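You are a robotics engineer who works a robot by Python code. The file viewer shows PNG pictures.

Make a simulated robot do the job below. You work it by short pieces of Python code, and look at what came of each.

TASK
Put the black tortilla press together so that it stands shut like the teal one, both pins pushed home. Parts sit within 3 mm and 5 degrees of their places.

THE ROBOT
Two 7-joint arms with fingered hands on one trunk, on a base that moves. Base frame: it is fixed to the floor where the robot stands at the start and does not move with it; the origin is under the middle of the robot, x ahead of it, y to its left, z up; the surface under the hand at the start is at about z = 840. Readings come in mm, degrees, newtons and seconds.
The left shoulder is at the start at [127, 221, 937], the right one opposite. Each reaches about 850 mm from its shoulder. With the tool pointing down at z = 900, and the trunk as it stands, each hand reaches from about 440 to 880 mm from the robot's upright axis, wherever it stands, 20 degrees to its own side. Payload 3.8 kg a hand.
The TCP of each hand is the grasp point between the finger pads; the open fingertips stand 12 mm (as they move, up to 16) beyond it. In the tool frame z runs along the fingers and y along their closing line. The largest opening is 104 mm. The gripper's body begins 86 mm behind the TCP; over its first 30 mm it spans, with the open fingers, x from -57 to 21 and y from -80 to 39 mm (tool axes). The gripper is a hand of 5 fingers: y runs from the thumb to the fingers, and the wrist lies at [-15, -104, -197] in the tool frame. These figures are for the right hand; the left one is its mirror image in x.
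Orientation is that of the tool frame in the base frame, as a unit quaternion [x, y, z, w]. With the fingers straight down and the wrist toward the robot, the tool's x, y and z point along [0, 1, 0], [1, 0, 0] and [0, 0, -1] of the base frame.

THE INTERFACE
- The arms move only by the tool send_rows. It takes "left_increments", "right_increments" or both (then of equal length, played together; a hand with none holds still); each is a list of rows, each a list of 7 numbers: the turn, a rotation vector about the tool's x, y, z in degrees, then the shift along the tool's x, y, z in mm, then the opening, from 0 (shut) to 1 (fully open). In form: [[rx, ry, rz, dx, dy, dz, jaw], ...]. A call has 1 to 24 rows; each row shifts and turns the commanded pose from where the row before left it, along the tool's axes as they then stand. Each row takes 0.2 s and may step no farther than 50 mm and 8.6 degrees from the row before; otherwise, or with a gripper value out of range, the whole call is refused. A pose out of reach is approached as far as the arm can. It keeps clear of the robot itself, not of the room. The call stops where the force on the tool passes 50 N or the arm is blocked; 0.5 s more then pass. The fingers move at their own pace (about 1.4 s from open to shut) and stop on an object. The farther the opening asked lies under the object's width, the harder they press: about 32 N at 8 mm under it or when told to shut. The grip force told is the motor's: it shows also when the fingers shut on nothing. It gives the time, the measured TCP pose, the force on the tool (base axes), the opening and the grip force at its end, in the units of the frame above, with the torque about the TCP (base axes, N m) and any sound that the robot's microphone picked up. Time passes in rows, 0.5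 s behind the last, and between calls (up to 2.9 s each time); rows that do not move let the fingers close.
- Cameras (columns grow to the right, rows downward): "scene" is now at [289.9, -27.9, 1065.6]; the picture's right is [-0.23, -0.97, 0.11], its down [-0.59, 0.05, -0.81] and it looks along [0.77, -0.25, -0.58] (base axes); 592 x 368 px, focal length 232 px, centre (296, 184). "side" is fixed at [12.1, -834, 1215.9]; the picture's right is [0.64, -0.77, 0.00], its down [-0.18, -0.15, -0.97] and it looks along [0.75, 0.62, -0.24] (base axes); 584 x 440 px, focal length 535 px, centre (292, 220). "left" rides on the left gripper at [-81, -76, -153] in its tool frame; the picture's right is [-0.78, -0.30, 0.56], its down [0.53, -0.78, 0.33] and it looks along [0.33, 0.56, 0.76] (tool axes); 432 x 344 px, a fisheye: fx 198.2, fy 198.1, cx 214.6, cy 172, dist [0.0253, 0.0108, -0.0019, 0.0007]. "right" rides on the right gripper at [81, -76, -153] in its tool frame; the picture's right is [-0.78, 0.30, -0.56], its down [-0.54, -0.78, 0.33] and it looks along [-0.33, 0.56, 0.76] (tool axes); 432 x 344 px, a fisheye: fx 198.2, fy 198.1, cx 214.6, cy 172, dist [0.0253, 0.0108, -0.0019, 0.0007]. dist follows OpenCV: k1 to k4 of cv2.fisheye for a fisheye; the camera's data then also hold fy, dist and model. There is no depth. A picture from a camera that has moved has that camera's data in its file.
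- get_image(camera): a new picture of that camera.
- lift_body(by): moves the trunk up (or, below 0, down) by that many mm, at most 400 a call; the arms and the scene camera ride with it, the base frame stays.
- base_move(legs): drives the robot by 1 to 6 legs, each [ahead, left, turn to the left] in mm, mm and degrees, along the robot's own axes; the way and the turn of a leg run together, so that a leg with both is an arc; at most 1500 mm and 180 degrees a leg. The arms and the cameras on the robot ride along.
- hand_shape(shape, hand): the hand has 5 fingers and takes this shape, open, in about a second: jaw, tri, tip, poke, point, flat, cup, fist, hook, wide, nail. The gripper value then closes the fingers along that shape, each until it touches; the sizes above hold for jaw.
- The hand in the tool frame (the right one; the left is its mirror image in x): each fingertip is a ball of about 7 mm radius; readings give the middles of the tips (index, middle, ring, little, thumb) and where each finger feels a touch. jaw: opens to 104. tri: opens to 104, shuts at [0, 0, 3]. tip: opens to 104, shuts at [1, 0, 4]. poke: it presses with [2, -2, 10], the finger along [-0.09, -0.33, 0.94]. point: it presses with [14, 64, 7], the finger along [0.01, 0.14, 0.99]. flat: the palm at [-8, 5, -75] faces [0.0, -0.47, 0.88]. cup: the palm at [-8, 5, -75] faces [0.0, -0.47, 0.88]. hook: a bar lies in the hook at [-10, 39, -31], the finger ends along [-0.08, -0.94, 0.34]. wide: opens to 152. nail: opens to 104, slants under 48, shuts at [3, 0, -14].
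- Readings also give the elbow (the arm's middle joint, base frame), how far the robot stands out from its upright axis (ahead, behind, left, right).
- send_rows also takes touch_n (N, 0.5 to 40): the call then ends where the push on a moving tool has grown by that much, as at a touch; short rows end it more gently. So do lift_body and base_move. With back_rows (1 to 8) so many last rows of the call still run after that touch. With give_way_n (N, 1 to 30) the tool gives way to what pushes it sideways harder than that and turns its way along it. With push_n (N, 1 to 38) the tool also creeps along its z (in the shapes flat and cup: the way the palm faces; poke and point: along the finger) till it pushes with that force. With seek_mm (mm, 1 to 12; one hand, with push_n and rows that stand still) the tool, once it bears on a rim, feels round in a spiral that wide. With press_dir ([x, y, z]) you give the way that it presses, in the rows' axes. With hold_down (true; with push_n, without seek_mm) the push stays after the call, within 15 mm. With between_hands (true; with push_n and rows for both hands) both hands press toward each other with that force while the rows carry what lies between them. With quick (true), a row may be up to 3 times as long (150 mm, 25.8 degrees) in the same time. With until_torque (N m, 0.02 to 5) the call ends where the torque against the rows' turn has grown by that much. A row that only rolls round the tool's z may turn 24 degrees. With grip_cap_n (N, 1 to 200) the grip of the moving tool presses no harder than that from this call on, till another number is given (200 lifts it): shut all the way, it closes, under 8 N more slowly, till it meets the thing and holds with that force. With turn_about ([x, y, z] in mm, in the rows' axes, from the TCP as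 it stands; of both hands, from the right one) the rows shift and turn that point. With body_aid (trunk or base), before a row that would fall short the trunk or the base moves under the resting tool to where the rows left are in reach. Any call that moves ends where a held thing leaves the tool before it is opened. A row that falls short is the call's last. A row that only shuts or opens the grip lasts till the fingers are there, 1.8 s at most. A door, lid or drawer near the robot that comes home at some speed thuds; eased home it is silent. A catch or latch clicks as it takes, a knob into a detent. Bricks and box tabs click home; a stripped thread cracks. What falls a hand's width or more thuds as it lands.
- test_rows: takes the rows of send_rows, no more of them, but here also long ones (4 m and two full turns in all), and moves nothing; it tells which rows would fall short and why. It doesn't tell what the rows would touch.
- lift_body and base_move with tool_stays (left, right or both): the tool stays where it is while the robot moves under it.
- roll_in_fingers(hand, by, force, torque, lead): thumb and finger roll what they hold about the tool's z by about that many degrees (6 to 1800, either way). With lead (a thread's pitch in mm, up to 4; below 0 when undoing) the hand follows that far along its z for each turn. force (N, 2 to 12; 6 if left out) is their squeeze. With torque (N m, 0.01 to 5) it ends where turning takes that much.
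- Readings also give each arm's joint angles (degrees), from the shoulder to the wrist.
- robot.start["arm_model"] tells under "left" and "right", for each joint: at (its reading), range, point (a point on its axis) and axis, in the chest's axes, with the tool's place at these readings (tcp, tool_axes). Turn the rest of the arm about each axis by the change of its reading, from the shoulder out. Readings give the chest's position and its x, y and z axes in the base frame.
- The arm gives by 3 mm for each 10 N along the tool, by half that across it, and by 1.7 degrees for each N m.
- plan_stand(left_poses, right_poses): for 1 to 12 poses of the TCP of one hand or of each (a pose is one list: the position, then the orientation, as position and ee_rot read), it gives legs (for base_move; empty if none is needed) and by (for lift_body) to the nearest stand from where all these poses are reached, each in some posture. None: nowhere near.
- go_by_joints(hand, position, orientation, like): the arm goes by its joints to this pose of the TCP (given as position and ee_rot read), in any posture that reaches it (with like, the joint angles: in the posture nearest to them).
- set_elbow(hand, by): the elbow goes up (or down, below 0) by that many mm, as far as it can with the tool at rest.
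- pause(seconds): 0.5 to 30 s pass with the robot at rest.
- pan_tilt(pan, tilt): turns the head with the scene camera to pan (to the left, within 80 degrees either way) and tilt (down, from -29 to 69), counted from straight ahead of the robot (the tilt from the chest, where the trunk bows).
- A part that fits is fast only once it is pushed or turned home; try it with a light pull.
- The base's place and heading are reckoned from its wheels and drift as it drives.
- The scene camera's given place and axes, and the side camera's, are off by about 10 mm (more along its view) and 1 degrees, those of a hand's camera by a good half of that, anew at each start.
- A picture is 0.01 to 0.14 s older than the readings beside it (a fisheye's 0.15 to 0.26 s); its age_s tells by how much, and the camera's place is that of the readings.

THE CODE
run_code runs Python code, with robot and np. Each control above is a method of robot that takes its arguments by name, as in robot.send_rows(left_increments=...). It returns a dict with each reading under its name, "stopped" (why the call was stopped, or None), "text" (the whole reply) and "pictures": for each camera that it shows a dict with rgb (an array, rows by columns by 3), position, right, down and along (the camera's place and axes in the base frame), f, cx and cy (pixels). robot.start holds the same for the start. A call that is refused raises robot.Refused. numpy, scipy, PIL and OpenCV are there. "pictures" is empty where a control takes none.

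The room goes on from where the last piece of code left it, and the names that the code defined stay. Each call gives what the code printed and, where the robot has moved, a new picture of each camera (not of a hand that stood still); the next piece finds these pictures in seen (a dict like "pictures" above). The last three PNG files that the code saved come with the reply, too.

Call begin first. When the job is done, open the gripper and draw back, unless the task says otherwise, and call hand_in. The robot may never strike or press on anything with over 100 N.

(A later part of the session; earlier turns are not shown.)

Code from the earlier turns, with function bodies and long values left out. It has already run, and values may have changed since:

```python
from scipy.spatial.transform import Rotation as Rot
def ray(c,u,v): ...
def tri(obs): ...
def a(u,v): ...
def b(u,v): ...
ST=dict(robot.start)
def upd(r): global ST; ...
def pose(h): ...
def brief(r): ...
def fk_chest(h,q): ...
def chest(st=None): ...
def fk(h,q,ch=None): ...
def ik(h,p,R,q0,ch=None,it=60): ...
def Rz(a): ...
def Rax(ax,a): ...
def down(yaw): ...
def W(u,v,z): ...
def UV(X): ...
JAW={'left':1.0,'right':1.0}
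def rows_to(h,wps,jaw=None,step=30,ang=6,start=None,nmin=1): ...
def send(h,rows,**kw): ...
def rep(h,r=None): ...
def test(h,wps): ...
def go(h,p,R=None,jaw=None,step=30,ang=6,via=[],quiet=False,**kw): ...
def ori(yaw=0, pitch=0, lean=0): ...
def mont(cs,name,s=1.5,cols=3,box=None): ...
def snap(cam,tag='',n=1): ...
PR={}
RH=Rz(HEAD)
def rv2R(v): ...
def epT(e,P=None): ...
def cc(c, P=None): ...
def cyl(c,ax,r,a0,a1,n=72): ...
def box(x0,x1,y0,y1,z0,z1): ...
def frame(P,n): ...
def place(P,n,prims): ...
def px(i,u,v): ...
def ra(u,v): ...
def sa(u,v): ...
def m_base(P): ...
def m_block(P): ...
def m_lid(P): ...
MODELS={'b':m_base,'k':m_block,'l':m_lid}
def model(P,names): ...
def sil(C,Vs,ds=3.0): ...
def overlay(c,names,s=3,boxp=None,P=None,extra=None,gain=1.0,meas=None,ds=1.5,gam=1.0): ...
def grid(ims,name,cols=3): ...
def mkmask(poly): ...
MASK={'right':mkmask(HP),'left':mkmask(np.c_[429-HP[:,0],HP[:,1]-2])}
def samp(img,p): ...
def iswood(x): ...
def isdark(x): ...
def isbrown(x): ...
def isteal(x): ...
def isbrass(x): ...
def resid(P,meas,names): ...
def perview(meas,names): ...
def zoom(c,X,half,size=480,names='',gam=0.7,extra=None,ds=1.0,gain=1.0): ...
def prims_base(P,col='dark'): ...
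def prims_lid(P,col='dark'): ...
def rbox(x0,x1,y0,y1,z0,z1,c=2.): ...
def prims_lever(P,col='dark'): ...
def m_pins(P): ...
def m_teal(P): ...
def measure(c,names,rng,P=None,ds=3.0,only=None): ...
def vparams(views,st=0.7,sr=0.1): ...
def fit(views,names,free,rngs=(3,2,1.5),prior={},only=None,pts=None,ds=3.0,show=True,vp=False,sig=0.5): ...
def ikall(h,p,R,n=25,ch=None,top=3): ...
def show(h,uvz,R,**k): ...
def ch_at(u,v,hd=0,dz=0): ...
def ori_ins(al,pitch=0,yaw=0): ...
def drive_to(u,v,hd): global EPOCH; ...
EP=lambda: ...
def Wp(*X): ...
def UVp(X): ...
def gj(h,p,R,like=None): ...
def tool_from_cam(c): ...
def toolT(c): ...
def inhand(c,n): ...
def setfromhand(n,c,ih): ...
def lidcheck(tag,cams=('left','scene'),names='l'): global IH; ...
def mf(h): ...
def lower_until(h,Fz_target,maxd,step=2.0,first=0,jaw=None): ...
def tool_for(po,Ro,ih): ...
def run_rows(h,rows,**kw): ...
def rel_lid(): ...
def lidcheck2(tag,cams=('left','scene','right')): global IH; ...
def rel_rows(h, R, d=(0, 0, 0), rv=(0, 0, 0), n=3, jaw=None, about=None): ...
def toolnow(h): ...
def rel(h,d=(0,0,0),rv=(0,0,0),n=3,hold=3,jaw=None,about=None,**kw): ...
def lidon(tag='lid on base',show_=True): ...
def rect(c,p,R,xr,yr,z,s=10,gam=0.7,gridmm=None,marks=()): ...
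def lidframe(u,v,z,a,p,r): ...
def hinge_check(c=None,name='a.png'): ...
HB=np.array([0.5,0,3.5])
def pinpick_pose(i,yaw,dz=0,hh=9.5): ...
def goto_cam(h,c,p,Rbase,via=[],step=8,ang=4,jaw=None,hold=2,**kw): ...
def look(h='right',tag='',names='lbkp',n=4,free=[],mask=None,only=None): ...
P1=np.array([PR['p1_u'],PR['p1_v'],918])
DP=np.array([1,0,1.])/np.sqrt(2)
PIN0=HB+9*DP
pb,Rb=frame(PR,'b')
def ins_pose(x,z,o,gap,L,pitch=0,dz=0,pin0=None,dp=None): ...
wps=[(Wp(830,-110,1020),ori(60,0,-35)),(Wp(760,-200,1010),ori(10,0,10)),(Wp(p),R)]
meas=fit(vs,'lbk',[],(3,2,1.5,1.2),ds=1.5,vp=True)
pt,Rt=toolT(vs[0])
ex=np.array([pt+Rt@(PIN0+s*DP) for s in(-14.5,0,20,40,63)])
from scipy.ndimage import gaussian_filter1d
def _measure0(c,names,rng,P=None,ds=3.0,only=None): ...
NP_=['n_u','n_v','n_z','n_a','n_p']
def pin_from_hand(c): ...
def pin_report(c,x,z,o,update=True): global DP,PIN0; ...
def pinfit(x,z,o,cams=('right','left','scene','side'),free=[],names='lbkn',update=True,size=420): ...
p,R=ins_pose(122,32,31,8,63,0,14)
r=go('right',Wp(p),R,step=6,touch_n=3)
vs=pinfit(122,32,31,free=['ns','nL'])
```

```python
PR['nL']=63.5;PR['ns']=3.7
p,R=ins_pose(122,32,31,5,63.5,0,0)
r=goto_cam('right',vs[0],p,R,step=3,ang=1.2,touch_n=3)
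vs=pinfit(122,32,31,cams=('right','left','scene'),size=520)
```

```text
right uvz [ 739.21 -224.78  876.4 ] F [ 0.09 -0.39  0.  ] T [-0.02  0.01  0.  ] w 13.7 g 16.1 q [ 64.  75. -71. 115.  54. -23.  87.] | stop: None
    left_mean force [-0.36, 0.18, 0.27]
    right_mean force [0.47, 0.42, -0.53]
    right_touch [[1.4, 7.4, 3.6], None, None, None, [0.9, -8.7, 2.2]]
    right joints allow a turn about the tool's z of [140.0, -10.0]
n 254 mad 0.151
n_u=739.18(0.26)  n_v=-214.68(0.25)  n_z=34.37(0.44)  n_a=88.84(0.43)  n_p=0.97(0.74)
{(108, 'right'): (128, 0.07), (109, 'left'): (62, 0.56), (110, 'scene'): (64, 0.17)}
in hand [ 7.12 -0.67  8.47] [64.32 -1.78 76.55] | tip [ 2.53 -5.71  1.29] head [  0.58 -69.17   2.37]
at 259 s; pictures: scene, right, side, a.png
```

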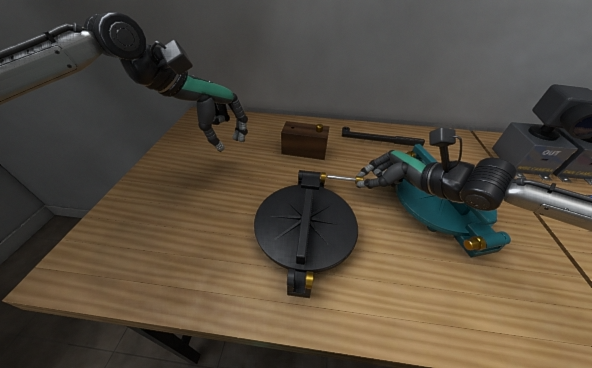

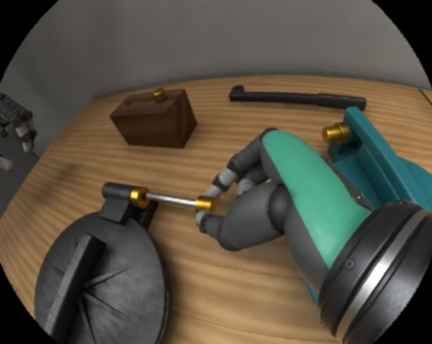

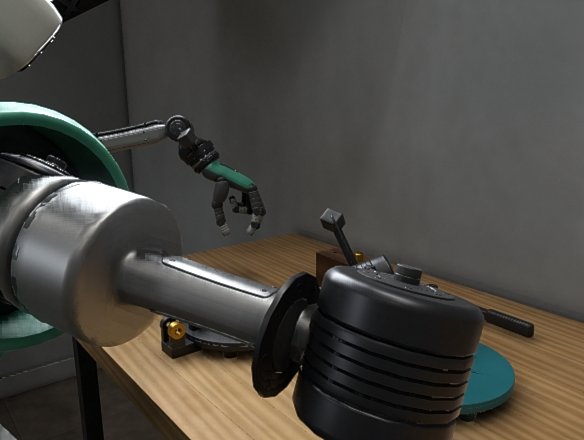

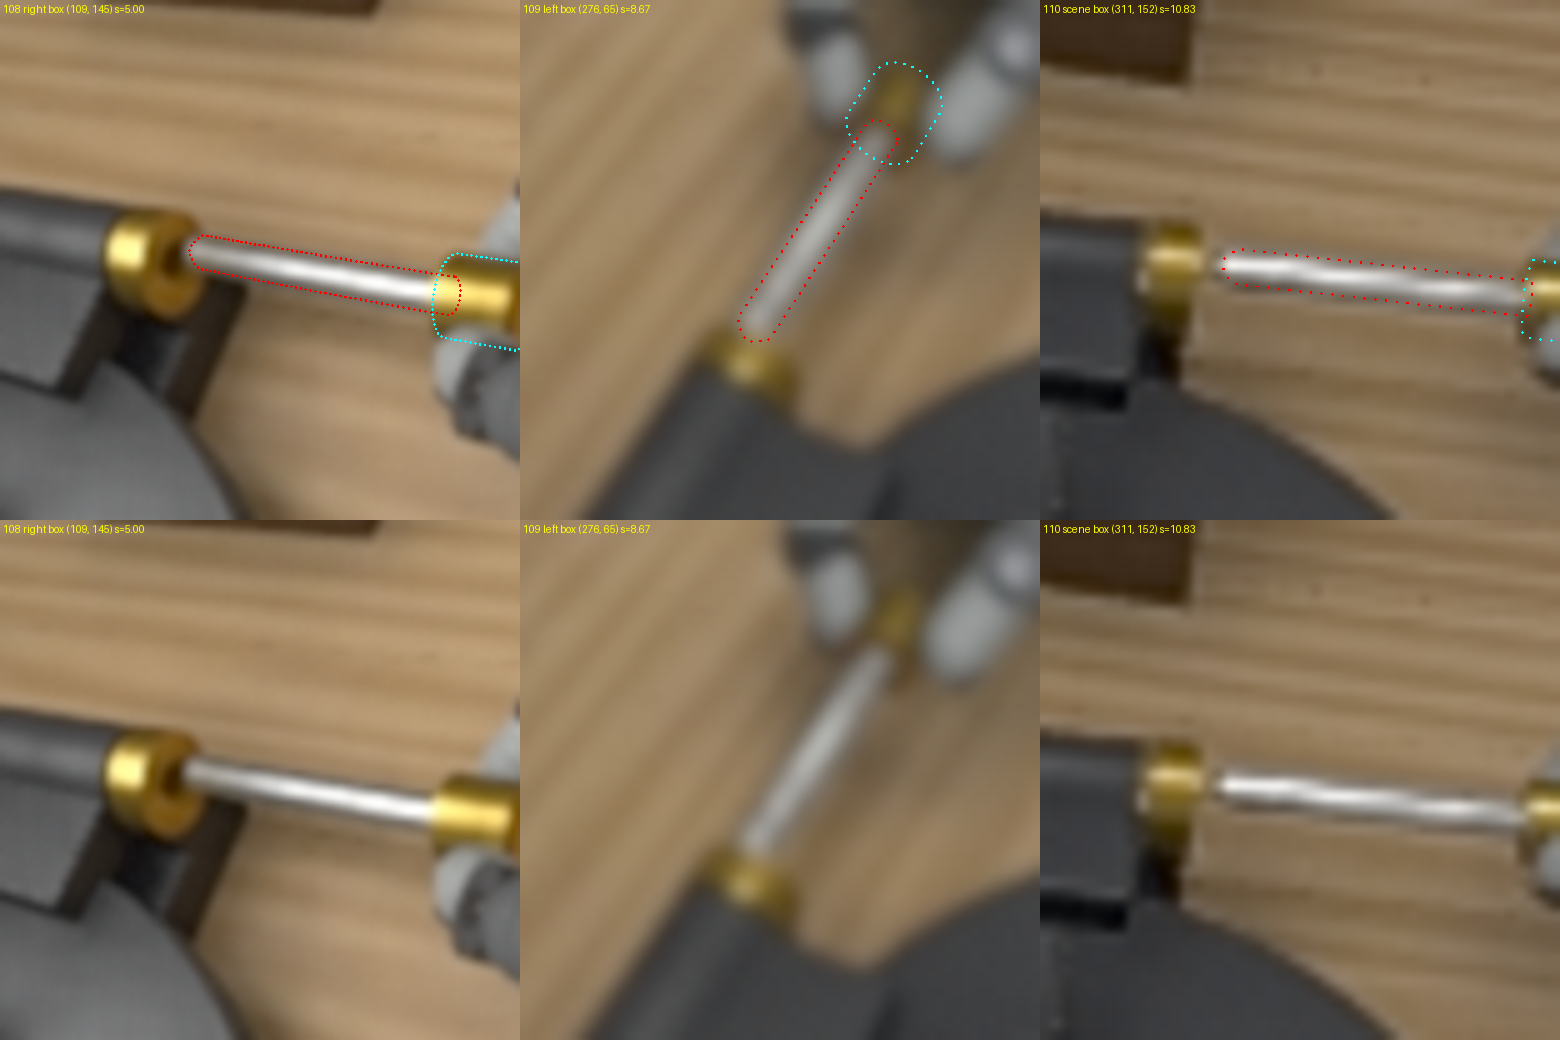

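```python
p,R=ins_pose(122,32,31,2.5,63.5,0,0)
r=goto_cam('right',vs[0],p,R,step=1.5,ang=1.0,touch_n=3)
vs=pinfit(122,32,31,cams=('right','left','scene'),size=520)
```

```text
right uvz [ 737.58 -222.59  873.5 ] F [ 0.02 -0.51 -0.7 ] T [-0.01 -0.04  0.03] w 13.7 g 15.7 q [ 65.  75. -73. 114.  58. -21.  82.] | stop: None
    left_mean force [0.08, 0.33, 0.43]
    right_mean force [-0.09, -0.35, -0.71]
    right_touch [[0.8, 7.9, 3.8], None, None, None, [1.1, -8.7, 2.1]]
    right joints allow a turn about the tool's z of [150.0, -10.0]
n 244 mad 0.177
n_u=739.13(0.19)  n_v=-211.49(0.22)  n_z=30.59(0.32)  n_a=90.93(0.43)  n_p=-0.55(0.71)
{(111, 'right'): (122, 0.12), (112, 'left'): (58, 0.61), (113, 'scene'): (64, 0.13)}
in hand [ 6.46  0.09 10.02] [65.29 -2.69 75.7 ] | tip [ 0.19 -2.48 -0.8 ] head [  0.56 -65.98  -1.41]
at 261 s; pictures: scene, side, a.png
```

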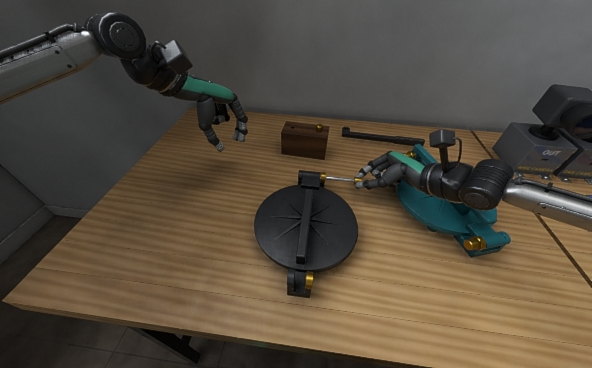

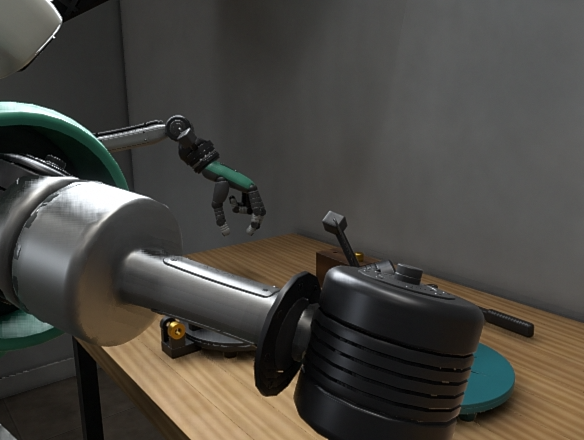

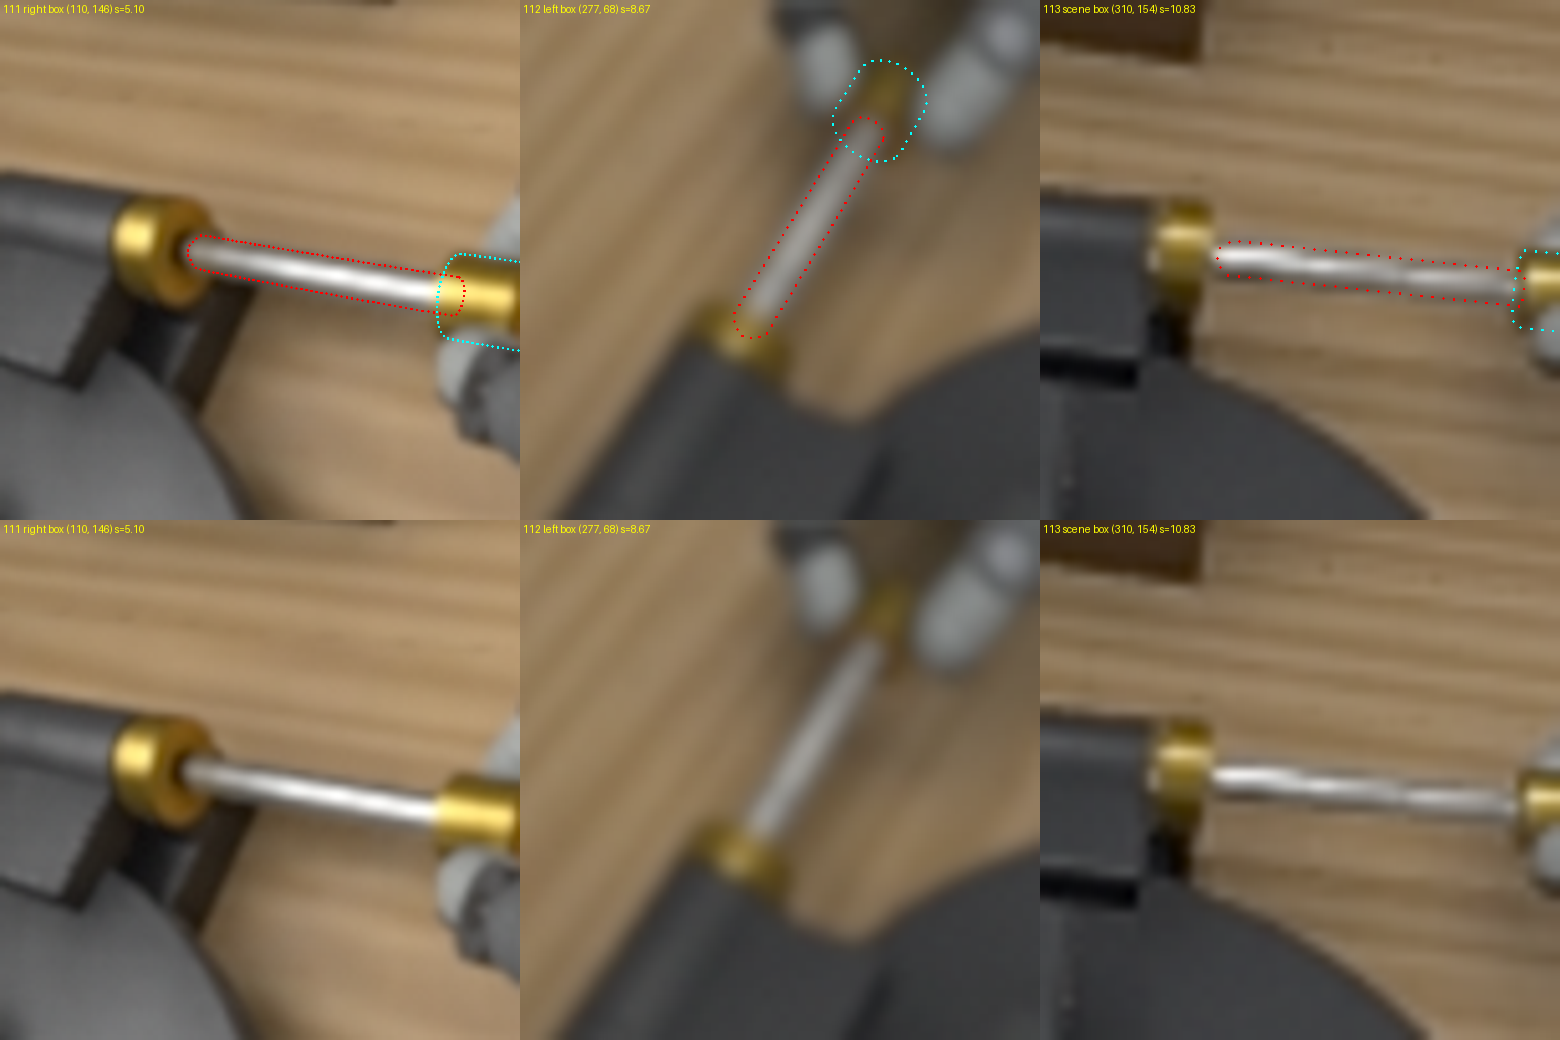

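```python
AX=frame(PR,'b')[1][:,1]
r=rel('right',(0,0,0.5),n=1,hold=0)
r=rel('right',AX*22,n=16,hold=3,touch_n=4)
vs=[snap(k,'pin in',4) for k in('right','left','scene')]
fit(vs,'lbk',[],(3,2,1.5),ds=1.5,vp=True,show=False)
EF=pb+Rb@[122,-45,32]
grid([zoom(v,EF,65,560,'') for v in vs],'a.png',3)
pt,Rt=toolT(vs[0]);print('head',Rb.T@(pt+Rt@PIN0-pb)-[122,-31,32])
```

```text
right uvz [ 737.48 -222.61  873.4 ] F [0.17 0.14 0.1 ] T [0.01 0.01 0.02] w 13.7 g 16.3 q [ 65.  75. -72. 114.  58. -21.  82.] | stop: None
    right_touch [[1.7, 8.3, 4.6], None, None, None, [1.0, -8.9, 1.5]]
    right joints allow a turn about the tool's z of [150.0, -10.0]
right uvz [ 738.31 -200.87  874.9 ] F [ 0.04 -0.61 -0.4 ] T [-0.    0.01  0.01] w 13.7 g 16.4 q [ 64.  71. -71. 114.  53. -24.  87.] | stop: None
    left_mean force [-0.14, 0.02, -0.16]
    right_mean force [-0.2, -0.29, -0.66]
    right_touch [[1.2, 8.3, 3.8], None, None, None, [0.5, -8.7, 1.5]]
    right joints allow a turn about the tool's z of [140.0, -10.0]
head [  0.44 -44.17  -0.59]
at 265 s; pictures: scene, right, side, a.png
```

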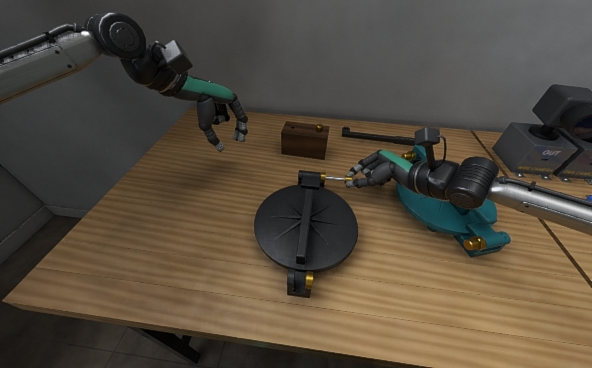

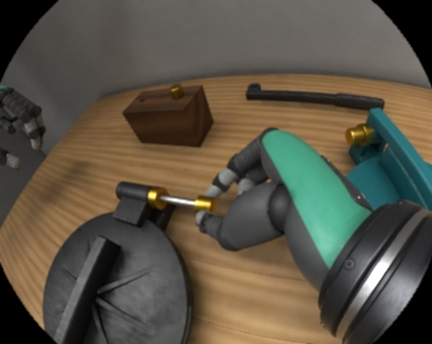

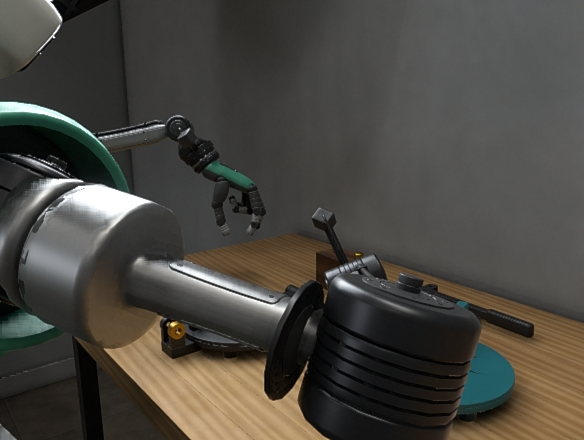

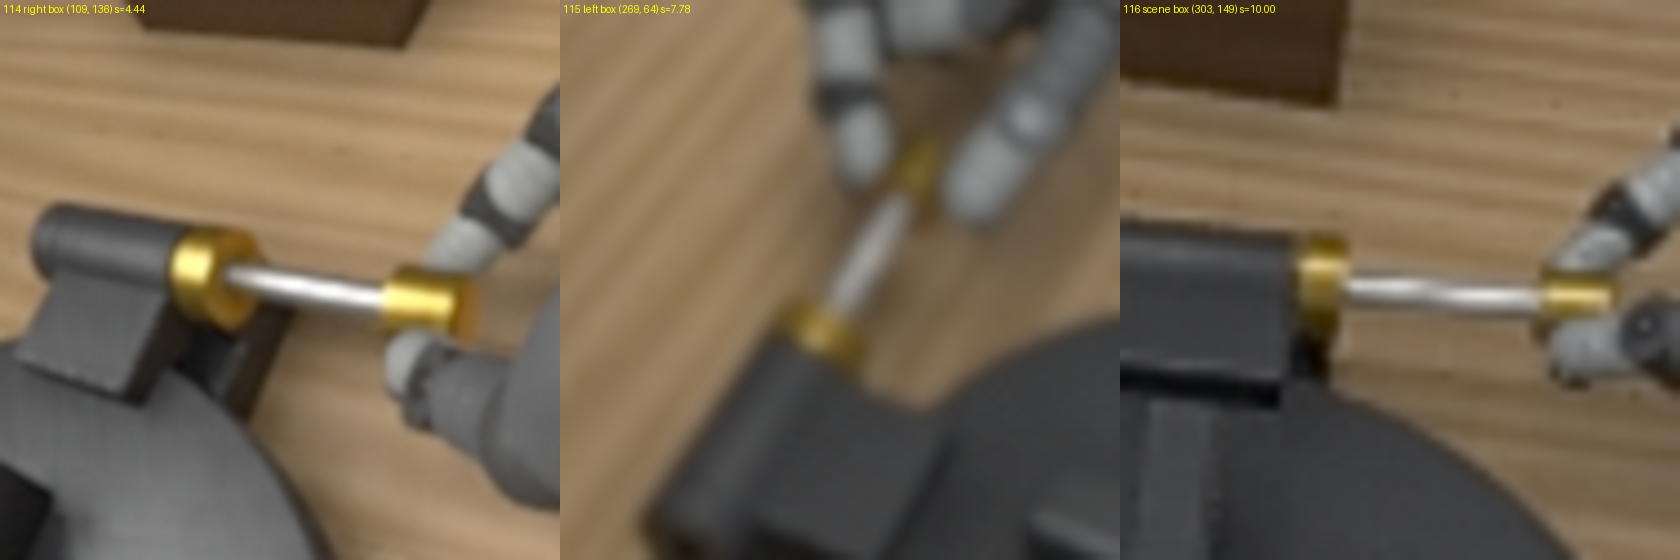

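```python
r=rel('right',AX*45,n=21,hold=3,touch_n=5)
def pin_look(x,z,o,cams=('right','left','scene'),names='lbk'):
    vs=[snap(k,'pin in',4) for k in cams]
    fit(vs,names,[],(3,2,1.5),ds=1.5,vp=True,show=False);pb,Rb=frame(PR,'b')
    grid([zoom(v,pb+Rb@[x,-o+5,z],55,560,'') for v in vs],'a.png',3)
    pt,Rt=toolT(vs[0]);print('head',Rb.T@(pt+Rt@PIN0-pb)-[x,-o,z]);return vs
vs=pin_look(122,32,31)
```

```text
right uvz [ 738.45 -187.7   875.8 ] F [ 0.16 -2.02 -1.4 ] T [-0.06 -0.   -0.01] w 13.6 g 15.7 q [ 63.  69. -70. 114.  50. -26.  90.] | stop: stopped in row 9 (right hand): the force on the tool changed by as much as was asked; the commanded pose now lies on the row's line, as far along as the tool got
    right_touch [[1.2, 8.2, 3.7], None, None, None, [-0.1, -8.9, 2.1]]
    right joints allow a turn about the tool's z of [140.0, -20.0]
    stopped in row 9 (right hand) the force on the tool changed by as much as was asked; the commanded pose now lies on the row's line, as far along as the tool got
head [  0.93 -30.89   0.  ]
at 267 s; pictures: scene, right, side, a.png
```

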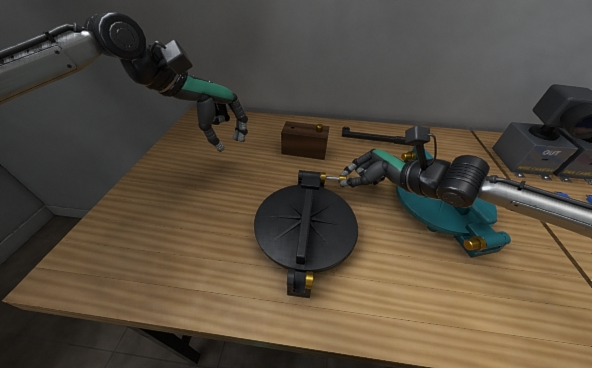

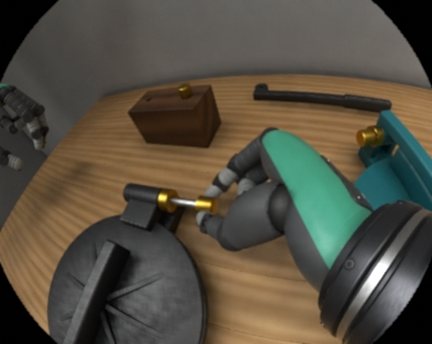

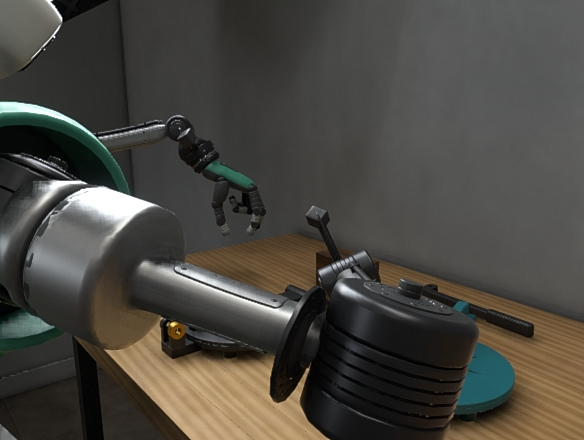

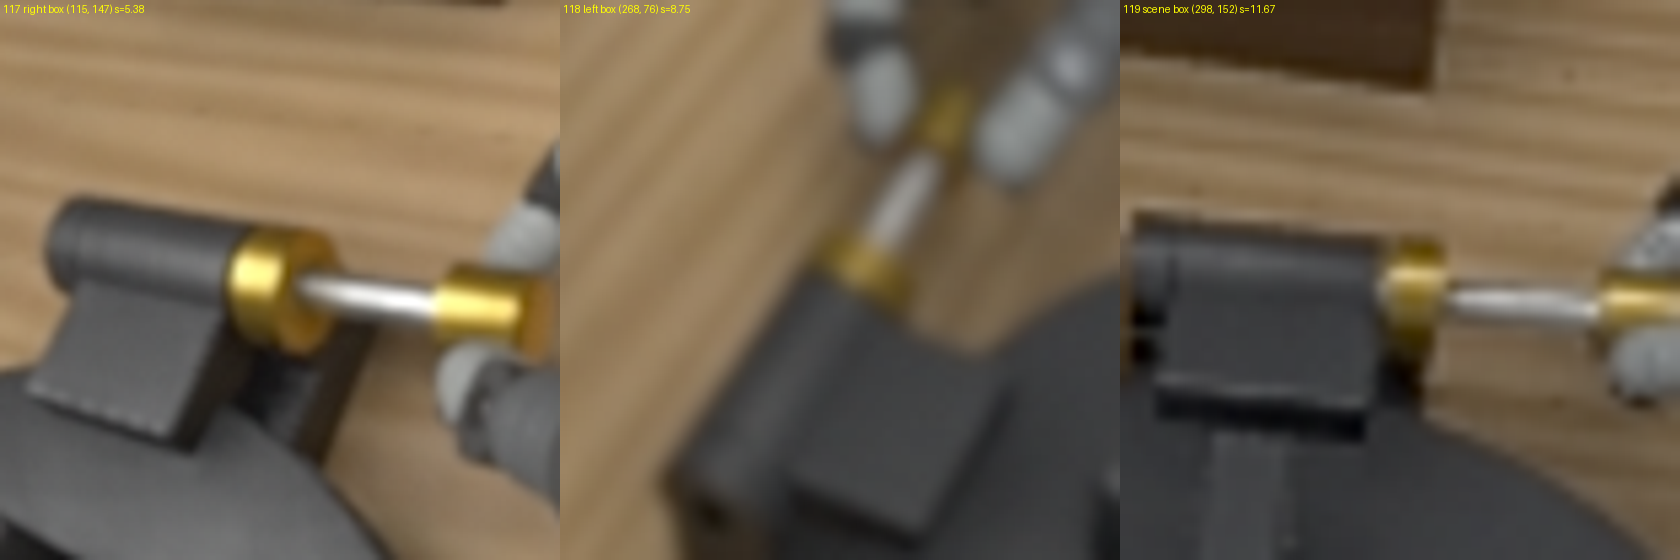

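```python
def steps(h,d,n,fmax=9,axis=None):
    for i in range(n):
        rows=rel_rows(h,toolnow(h)[1],d,n=1)+[[0,0,0,0,0,0,JAW[h]]]*4
        r=send(h,rows);F=mf(h);print(i,UVp(pose(h)[0]),F,UV(ST[h+'_torque']),ST[h+'_width'],r['stopped'])
        if np.linalg.norm(F)>fmax or r['stopped']:break
    return r
r=steps('right',AX*1.0,6,8)
vs=pin_look(122,32,31)
```

```text
0 [ 738.11 -188.09  875.3 ] [ 0.04 -2.33 -0.6 ] [-0.07 -0.01 -0.04] 13.7 None
1 [ 738.28 -187.94  875.5 ] [-0.43 -4.2  -0.9 ] [-0.03 -0.01  0.04] 13.7 None
2 [ 738.55 -187.78  874.9 ] [-0.1  -4.81 -0.68] [-0.01 -0.    0.  ] 13.7 None
3 [ 738.7  -187.54  875.1 ] [-0.24 -5.46 -0.87] [-0.01 -0.01  0.05] 13.7 None
4 [ 738.48 -187.9   874.5 ] [-0.52 -7.02 -0.94] [-0.04  0.    0.02] 13.7 None
5 [ 738.65 -187.76  874.5 ] [-0.62 -7.4  -1.15] [-0.05  0.02  0.  ] 13.7 None
head [  1.13 -29.65   0.33]
at 274 s; pictures: scene, side, a.png
```

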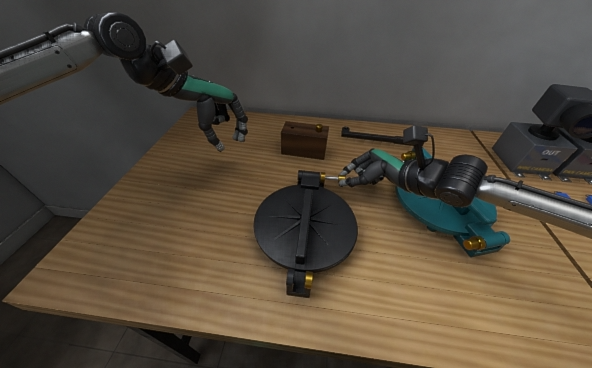

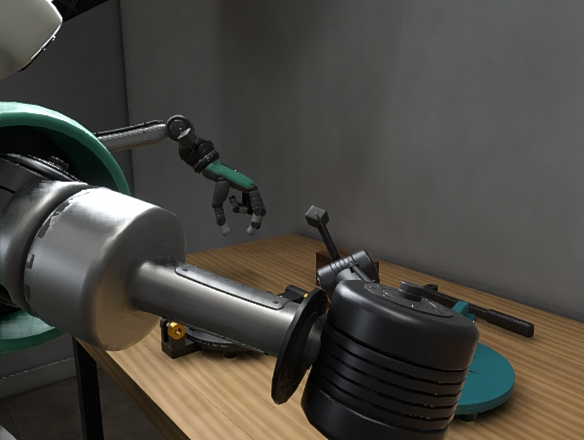

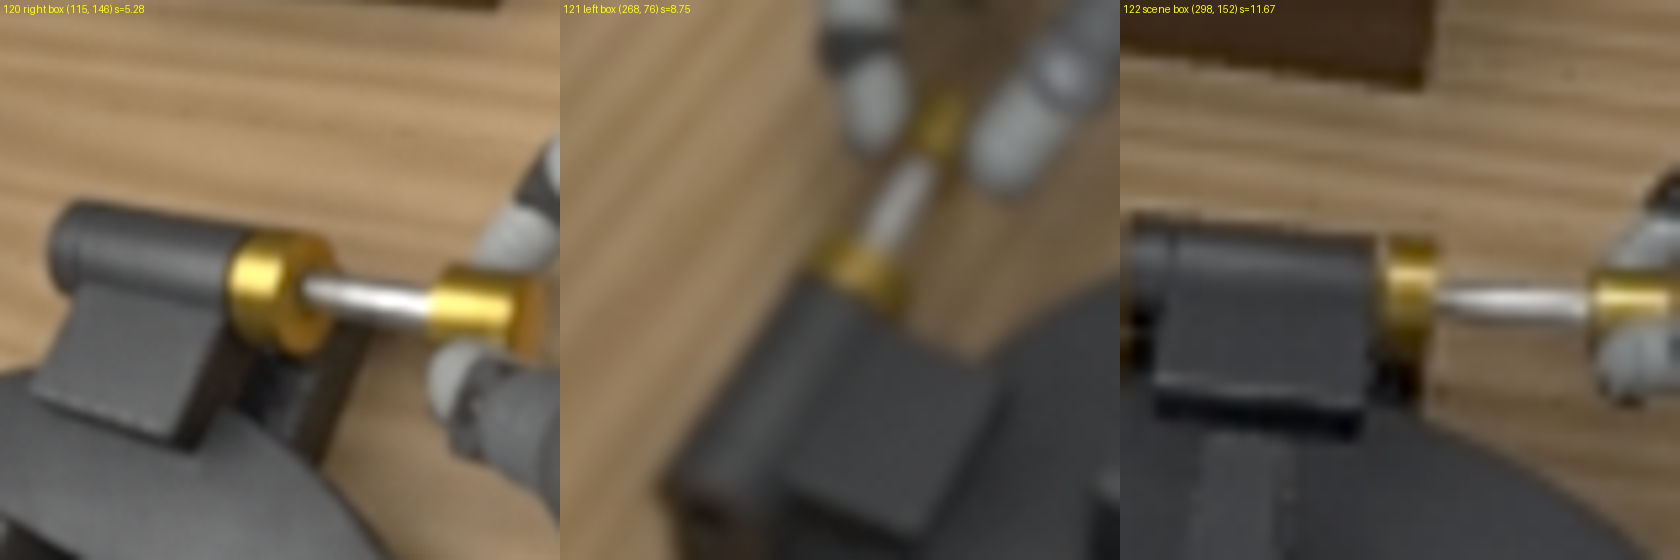

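```python
r=rel('right',-AX*5,n=4,hold=4)
r=rel('right',(-1.0,0,-0.5),n=2,hold=4)
vs=[snap(k,'pin',4) for k in('right','left','scene')]
old={k:PR[k] for k in('b_u','b_v','b_a')}
fit(vs,'bkT',['b_u','b_v','b_a'],(3,2,1.5),ds=1.5,vp=True,only=['b.n','b.f','k','T']);print(old)
pt,Rt=toolT(vs[0]);pb,Rb=frame(PR,'b');print('head',Rb.T@(pt+Rt@PIN0-pb)-[122,-31,32])
pin_from_hand(vs[0]);meas=fit(vs,'n',NP_,(3,2,1.5,1.2),ds=1.0);pin_report(vs[0],122,32,31,False)
grid([zoom(v,pb+Rb@[122,-36,32],55,560,'n') for v in vs],'a.png',3)
```

```text
right uvz [ 738.84 -187.61  874.7 ] F [-0.19 -0.97 -2.6 ] T [-0.02 -0.    0.02] w 13.6 g 16.3 q [ 63.  69. -70. 114.  50. -26.  90.] | stop: None
    left_mean force [0.0, -0.08, 0.22]
    right_mean force [-0.59, -1.04, -2.15]
    right_touch [[0.6, 7.8, 4.3], None, None, None, [0.9, -9.3, 2.9]]
    right joints allow a turn about the tool's z of [140.0, -20.0]
right uvz [ 738.41 -187.09  874.4 ] F [ 0.26 -0.25 -2.2 ] T [-0.02  0.01  0.05] w 13.6 g 16.1 q [ 63.  69. -70. 114.  50. -25.  90.] | stop: None
    left_mean force [0.2, 0.01, 0.03]
    right_mean force [0.06, -0.98, -0.92]
    right_touch [[0.7, 8.2, 4.1], None, None, None, [2.3, -9.1, 2.9]]
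    right joints allow a turn about the tool's z of [140.0, -20.0]
n 1004 mad 0.16
b_u=615.17(0.16)  b_v=-116.23(0.21)  b_a=0.79(0.07)
{'b_u': 615.5579185441402, 'b_v': -115.80623997264739, 'b_a': 0.6023355882865192}
head [ -0.52 -30.82  -0.22]
n 116 mad 0.129
n_u=737.42(0.22)  n_v=-176.39(0.20)  n_z=31.99(0.38)  n_a=88.36(0.85)  n_p=4.13(1.37)
in hand [6.6  0.03 9.87] [59.06  1.64 80.68] | tip [ 2.1  32.43 -4.58] head [ -0.59 -30.85  -0.01]
at 277 s; pictures: scene, side, a.png
```

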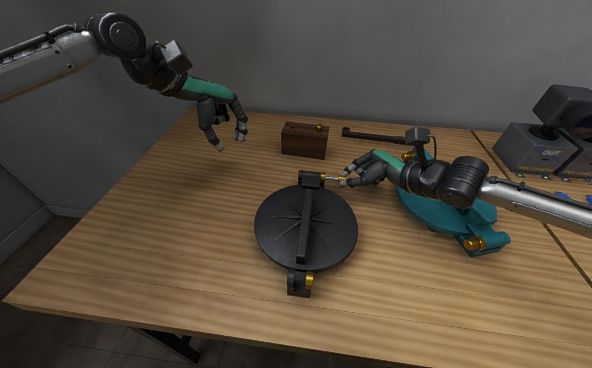

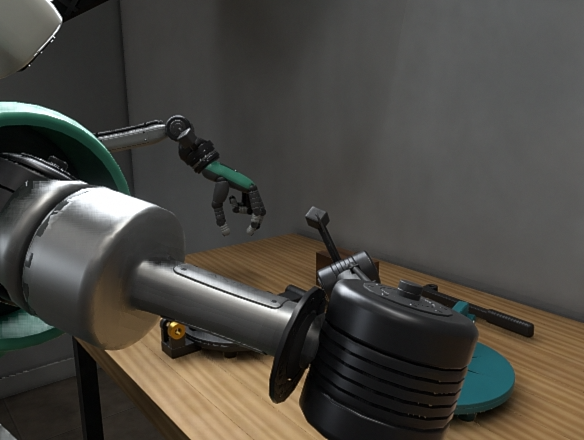

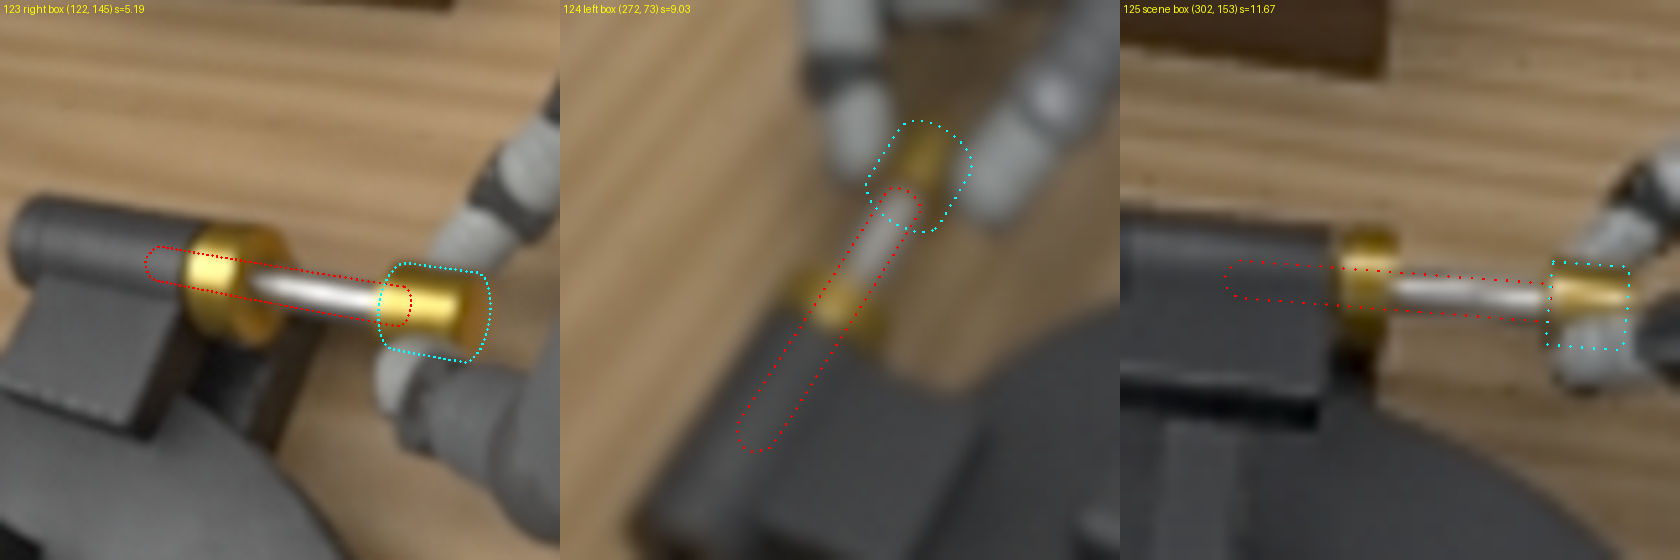

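```python
r=rel('right',-AX*2,n=2,hold=4)
r=rel('right',(0,0,-1.3),n=2,hold=4)
r=steps('right',AX*1.5,7,7)
vs=pin_look(122,32,31)
```

```text
right uvz [ 737.14 -188.72  874.2 ] F [ 0.13  3.42 -1.2 ] T [-0.03 -0.01  0.  ] w 13.9 g 16.3 q [ 63.  69. -70. 114.  50. -25.  90.] | stop: None
    left_mean force [-0.21, -0.19, -0.01]
    right_mean force [1.72, 2.6, -1.99]
    right_touch [[0.7, 8.7, 4.7], None, None, None, [2.2, -8.8, 1.4]]
    right joints allow a turn about the tool's z of [140.0, -20.0]
right uvz [ 737.95 -186.89  874.3 ] F [1.68 1.62 1.2 ] T [-0.01 -0.03  0.1 ] w 12.4 g 15.6 q [ 63.  69. -70. 114.  50. -25.  90.] | stop: None
    left_mean force [-0.07, -0.18, -0.28]
    right_mean force [1.55, -0.11, -0.65]
    right_touch [[0.7, 8.3, 3.8], None, None, None, [2.2, -8.6, 2.6]]
    right joints allow a turn about the tool's z of [140.0, -20.0]
0 [ 737.07 -187.61  874.3 ] [-0.47 -2.33  0.26] [0.01 0.01 0.09] 13.2 None
1 [ 737.18 -187.17  874.4 ] [-0.15 -3.41  1.11] [-0.01  0.01  0.08] 13.6 None
2 [ 737.43 -189.16  874.2 ] [ 0.02 -5.22  1.58] [0.01 0.02 0.03] 13.6 None
3 [ 737.71 -188.59  874.4 ] [-0.37 -5.98  1.55] [0.01 0.01 0.  ] 13.5 None
4 [ 739.68 -187.31  872.8 ] [ 0.87 -7.34  1.27] [ 0.02  0.03 -0.08] 15.3 None
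head [  1.56 -29.7   -0.81]
at 285 s; pictures: scene, side, a.png
```

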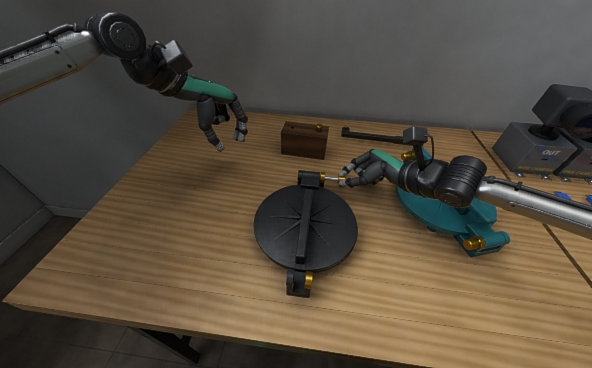

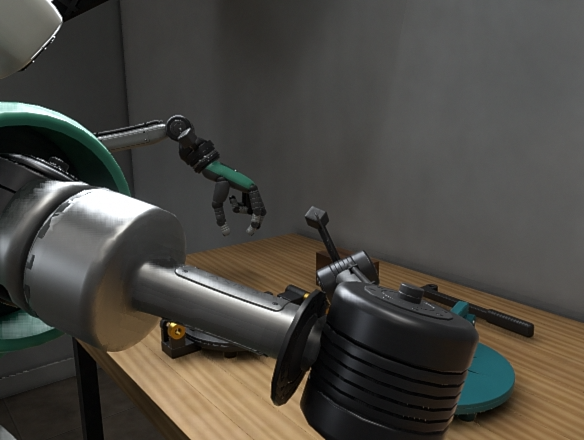

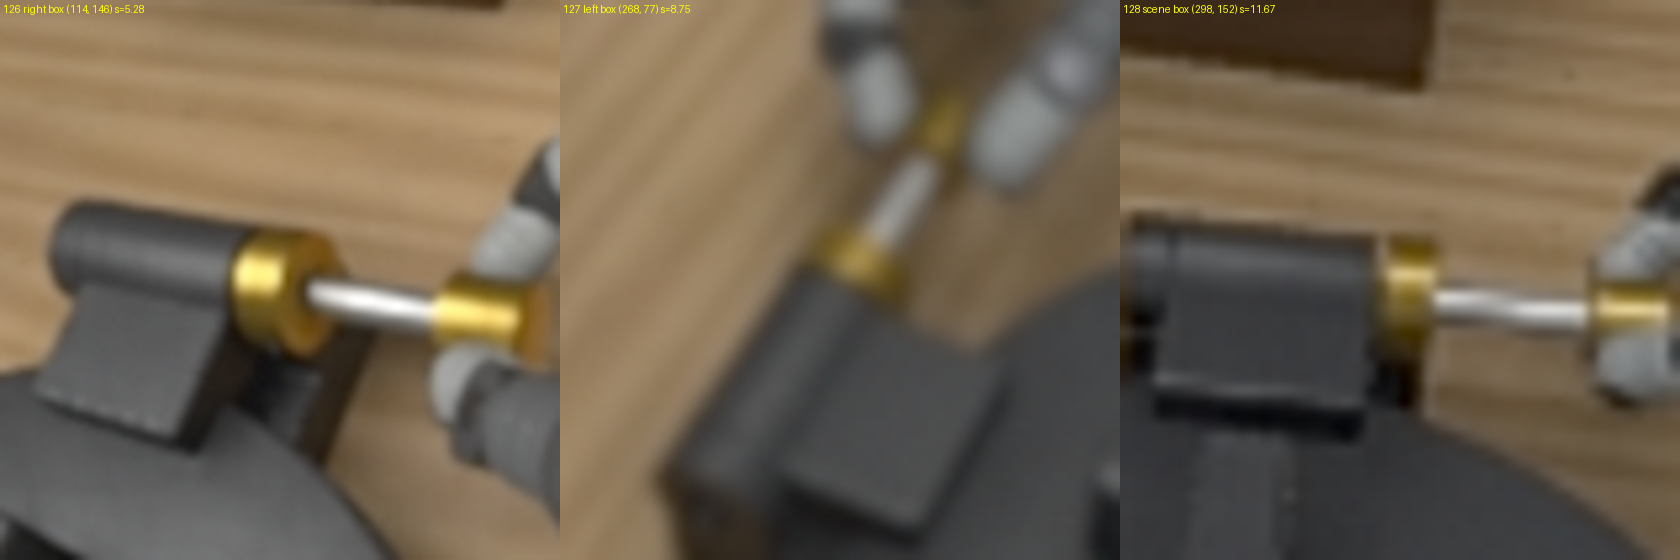

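```python
r=rel('right',(-1.0,0,0.5),n=2,hold=3)
r=steps('right',AX*1.5,6,12)
def base_check(vs,names='bkT',only=['b.n','b.f','k','T']):
    fit(vs,names,['b_u','b_v','b_a'],(3,2,1.5),ds=1.5,vp=True,only=only)
vs=pin_look(122,32,31);base_check(vs)
```

```text
right uvz [ 735.83 -176.81  883.2 ] F [-2.09  5.06 13.9 ] T [ 0.04 -0.02  0.06] w 5.8 g 7.6 q [ 63.  68. -69. 115.  48. -26.  91.] | stop: None
    left_mean force [-0.04, -0.41, 0.04]
    right_mean force [-0.49, 5.59, 13.6]
    right_touch [[-0.5, 1.1, 2.9], None, None, None, None]
    right joints allow a turn about the tool's z of [140.0, -20.0]
0 [ 735.56 -177.49  883.4 ] [-1.68  2.97 13.06] [ 0.05 -0.01  0.02] 2.5 None
head [ -2.33 -20.22   8.46]
n 991 mad 0.149
b_u=615.12(0.16)  b_v=-116.11(0.21)  b_a=0.82(0.07)
at 288 s; pictures: scene, right, side, a.png
```

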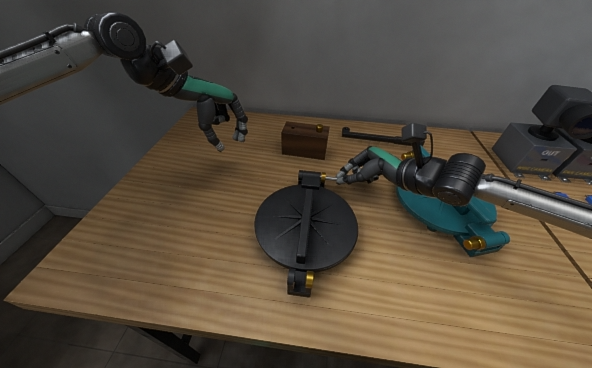

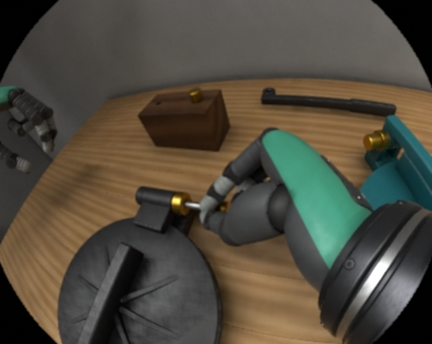

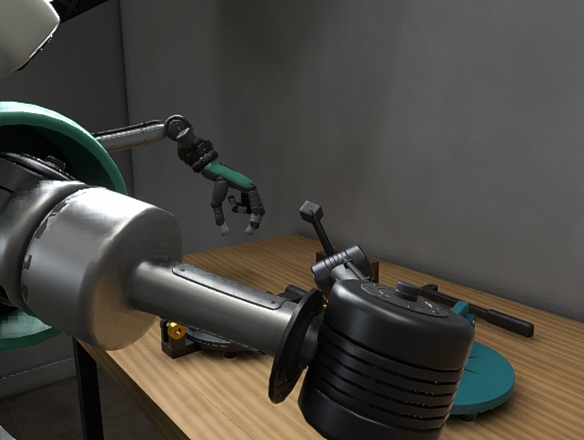

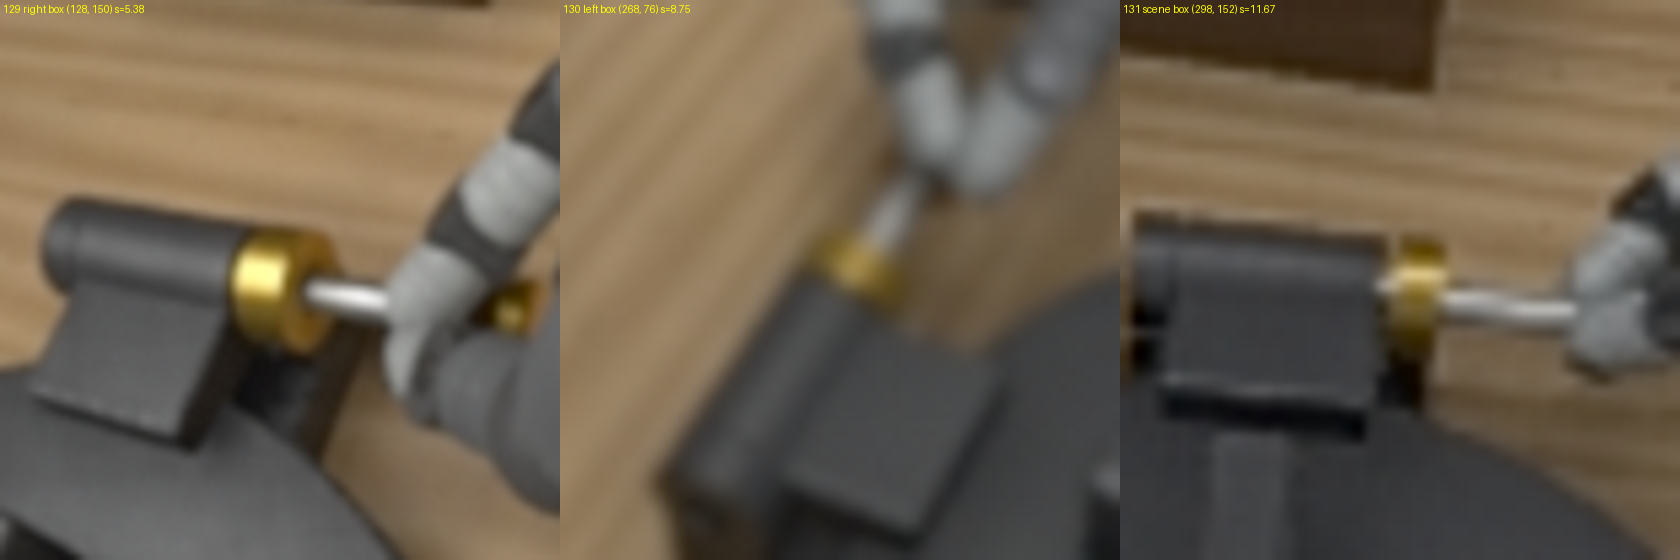

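```python
r=rel('right',(0,0,14),n=5,hold=2)
r=rel('right',(0,-20,25),n=5,hold=2)
vs=pin_look(122,32,31);base_check(vs)
pb,Rb=frame(PR,'b');q=pb+Rb@[122,-62,32];PR.update(n_u=q[0],n_v=q[1],n_z=32.,n_a=90.8,n_p=0.)
meas=fit(vs,'n',NP_,(3,2,1.5,1.2),ds=1.0);pin_report(vs[0],122,32,31,False)
```

```text
right uvz [ 737.1  -180.52  889.1 ] F [-0.04  0.19  1.4 ] T [-0.01  0.04 -0.02] w 0.0 g 5.1 q [ 64.  69. -68. 115.  50. -28.  90.] | stop: stopped in row 7 (right hand): the held thing left the tool; the commanded pose is now the measured one
    left_mean force [0.41, -0.09, 0.32]
    right_mean force [-0.39, 0.15, 0.33]
    right joints allow a turn about the tool's z of [140.0, -20.0]
    stopped in row 7 (right hand) the held thing left the tool; the commanded pose is now the measured one
right uvz [ 737.37 -200.36  913.5 ] F [0.8  0.08 0.2 ] T [ 0.01 -0.02 -0.03] w 0.0 g 16.6 q [ 66.  73. -68. 117.  59. -28.  84.] | stop: None
    left_mean force [0.19, 0.05, 0.03]
    right_mean force [0.07, 0.07, 0.28]
    right joints allow a turn about the tool's z of [140.0, -10.0]
head [ -0.94 -44.04  39.12]
n 914 mad 0.155
b_u=615.12(0.18)  b_v=-116.26(0.21)  b_a=0.84(0.07)
n 130 mad 0.224
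n_u=737.98(0.17)  n_v=-175.94(0.20)  n_z=30.14(0.30)  n_a=89.52(0.82)  n_p=0.21(1.41)
in hand [-16.67   1.33  46.95] [64.15 -0.27 76.72] | tip [ 1.44 33.01 -2.09] head [ -0.02 -30.47  -1.86]
at 295 s; pictures: scene, right, side, a.png
```

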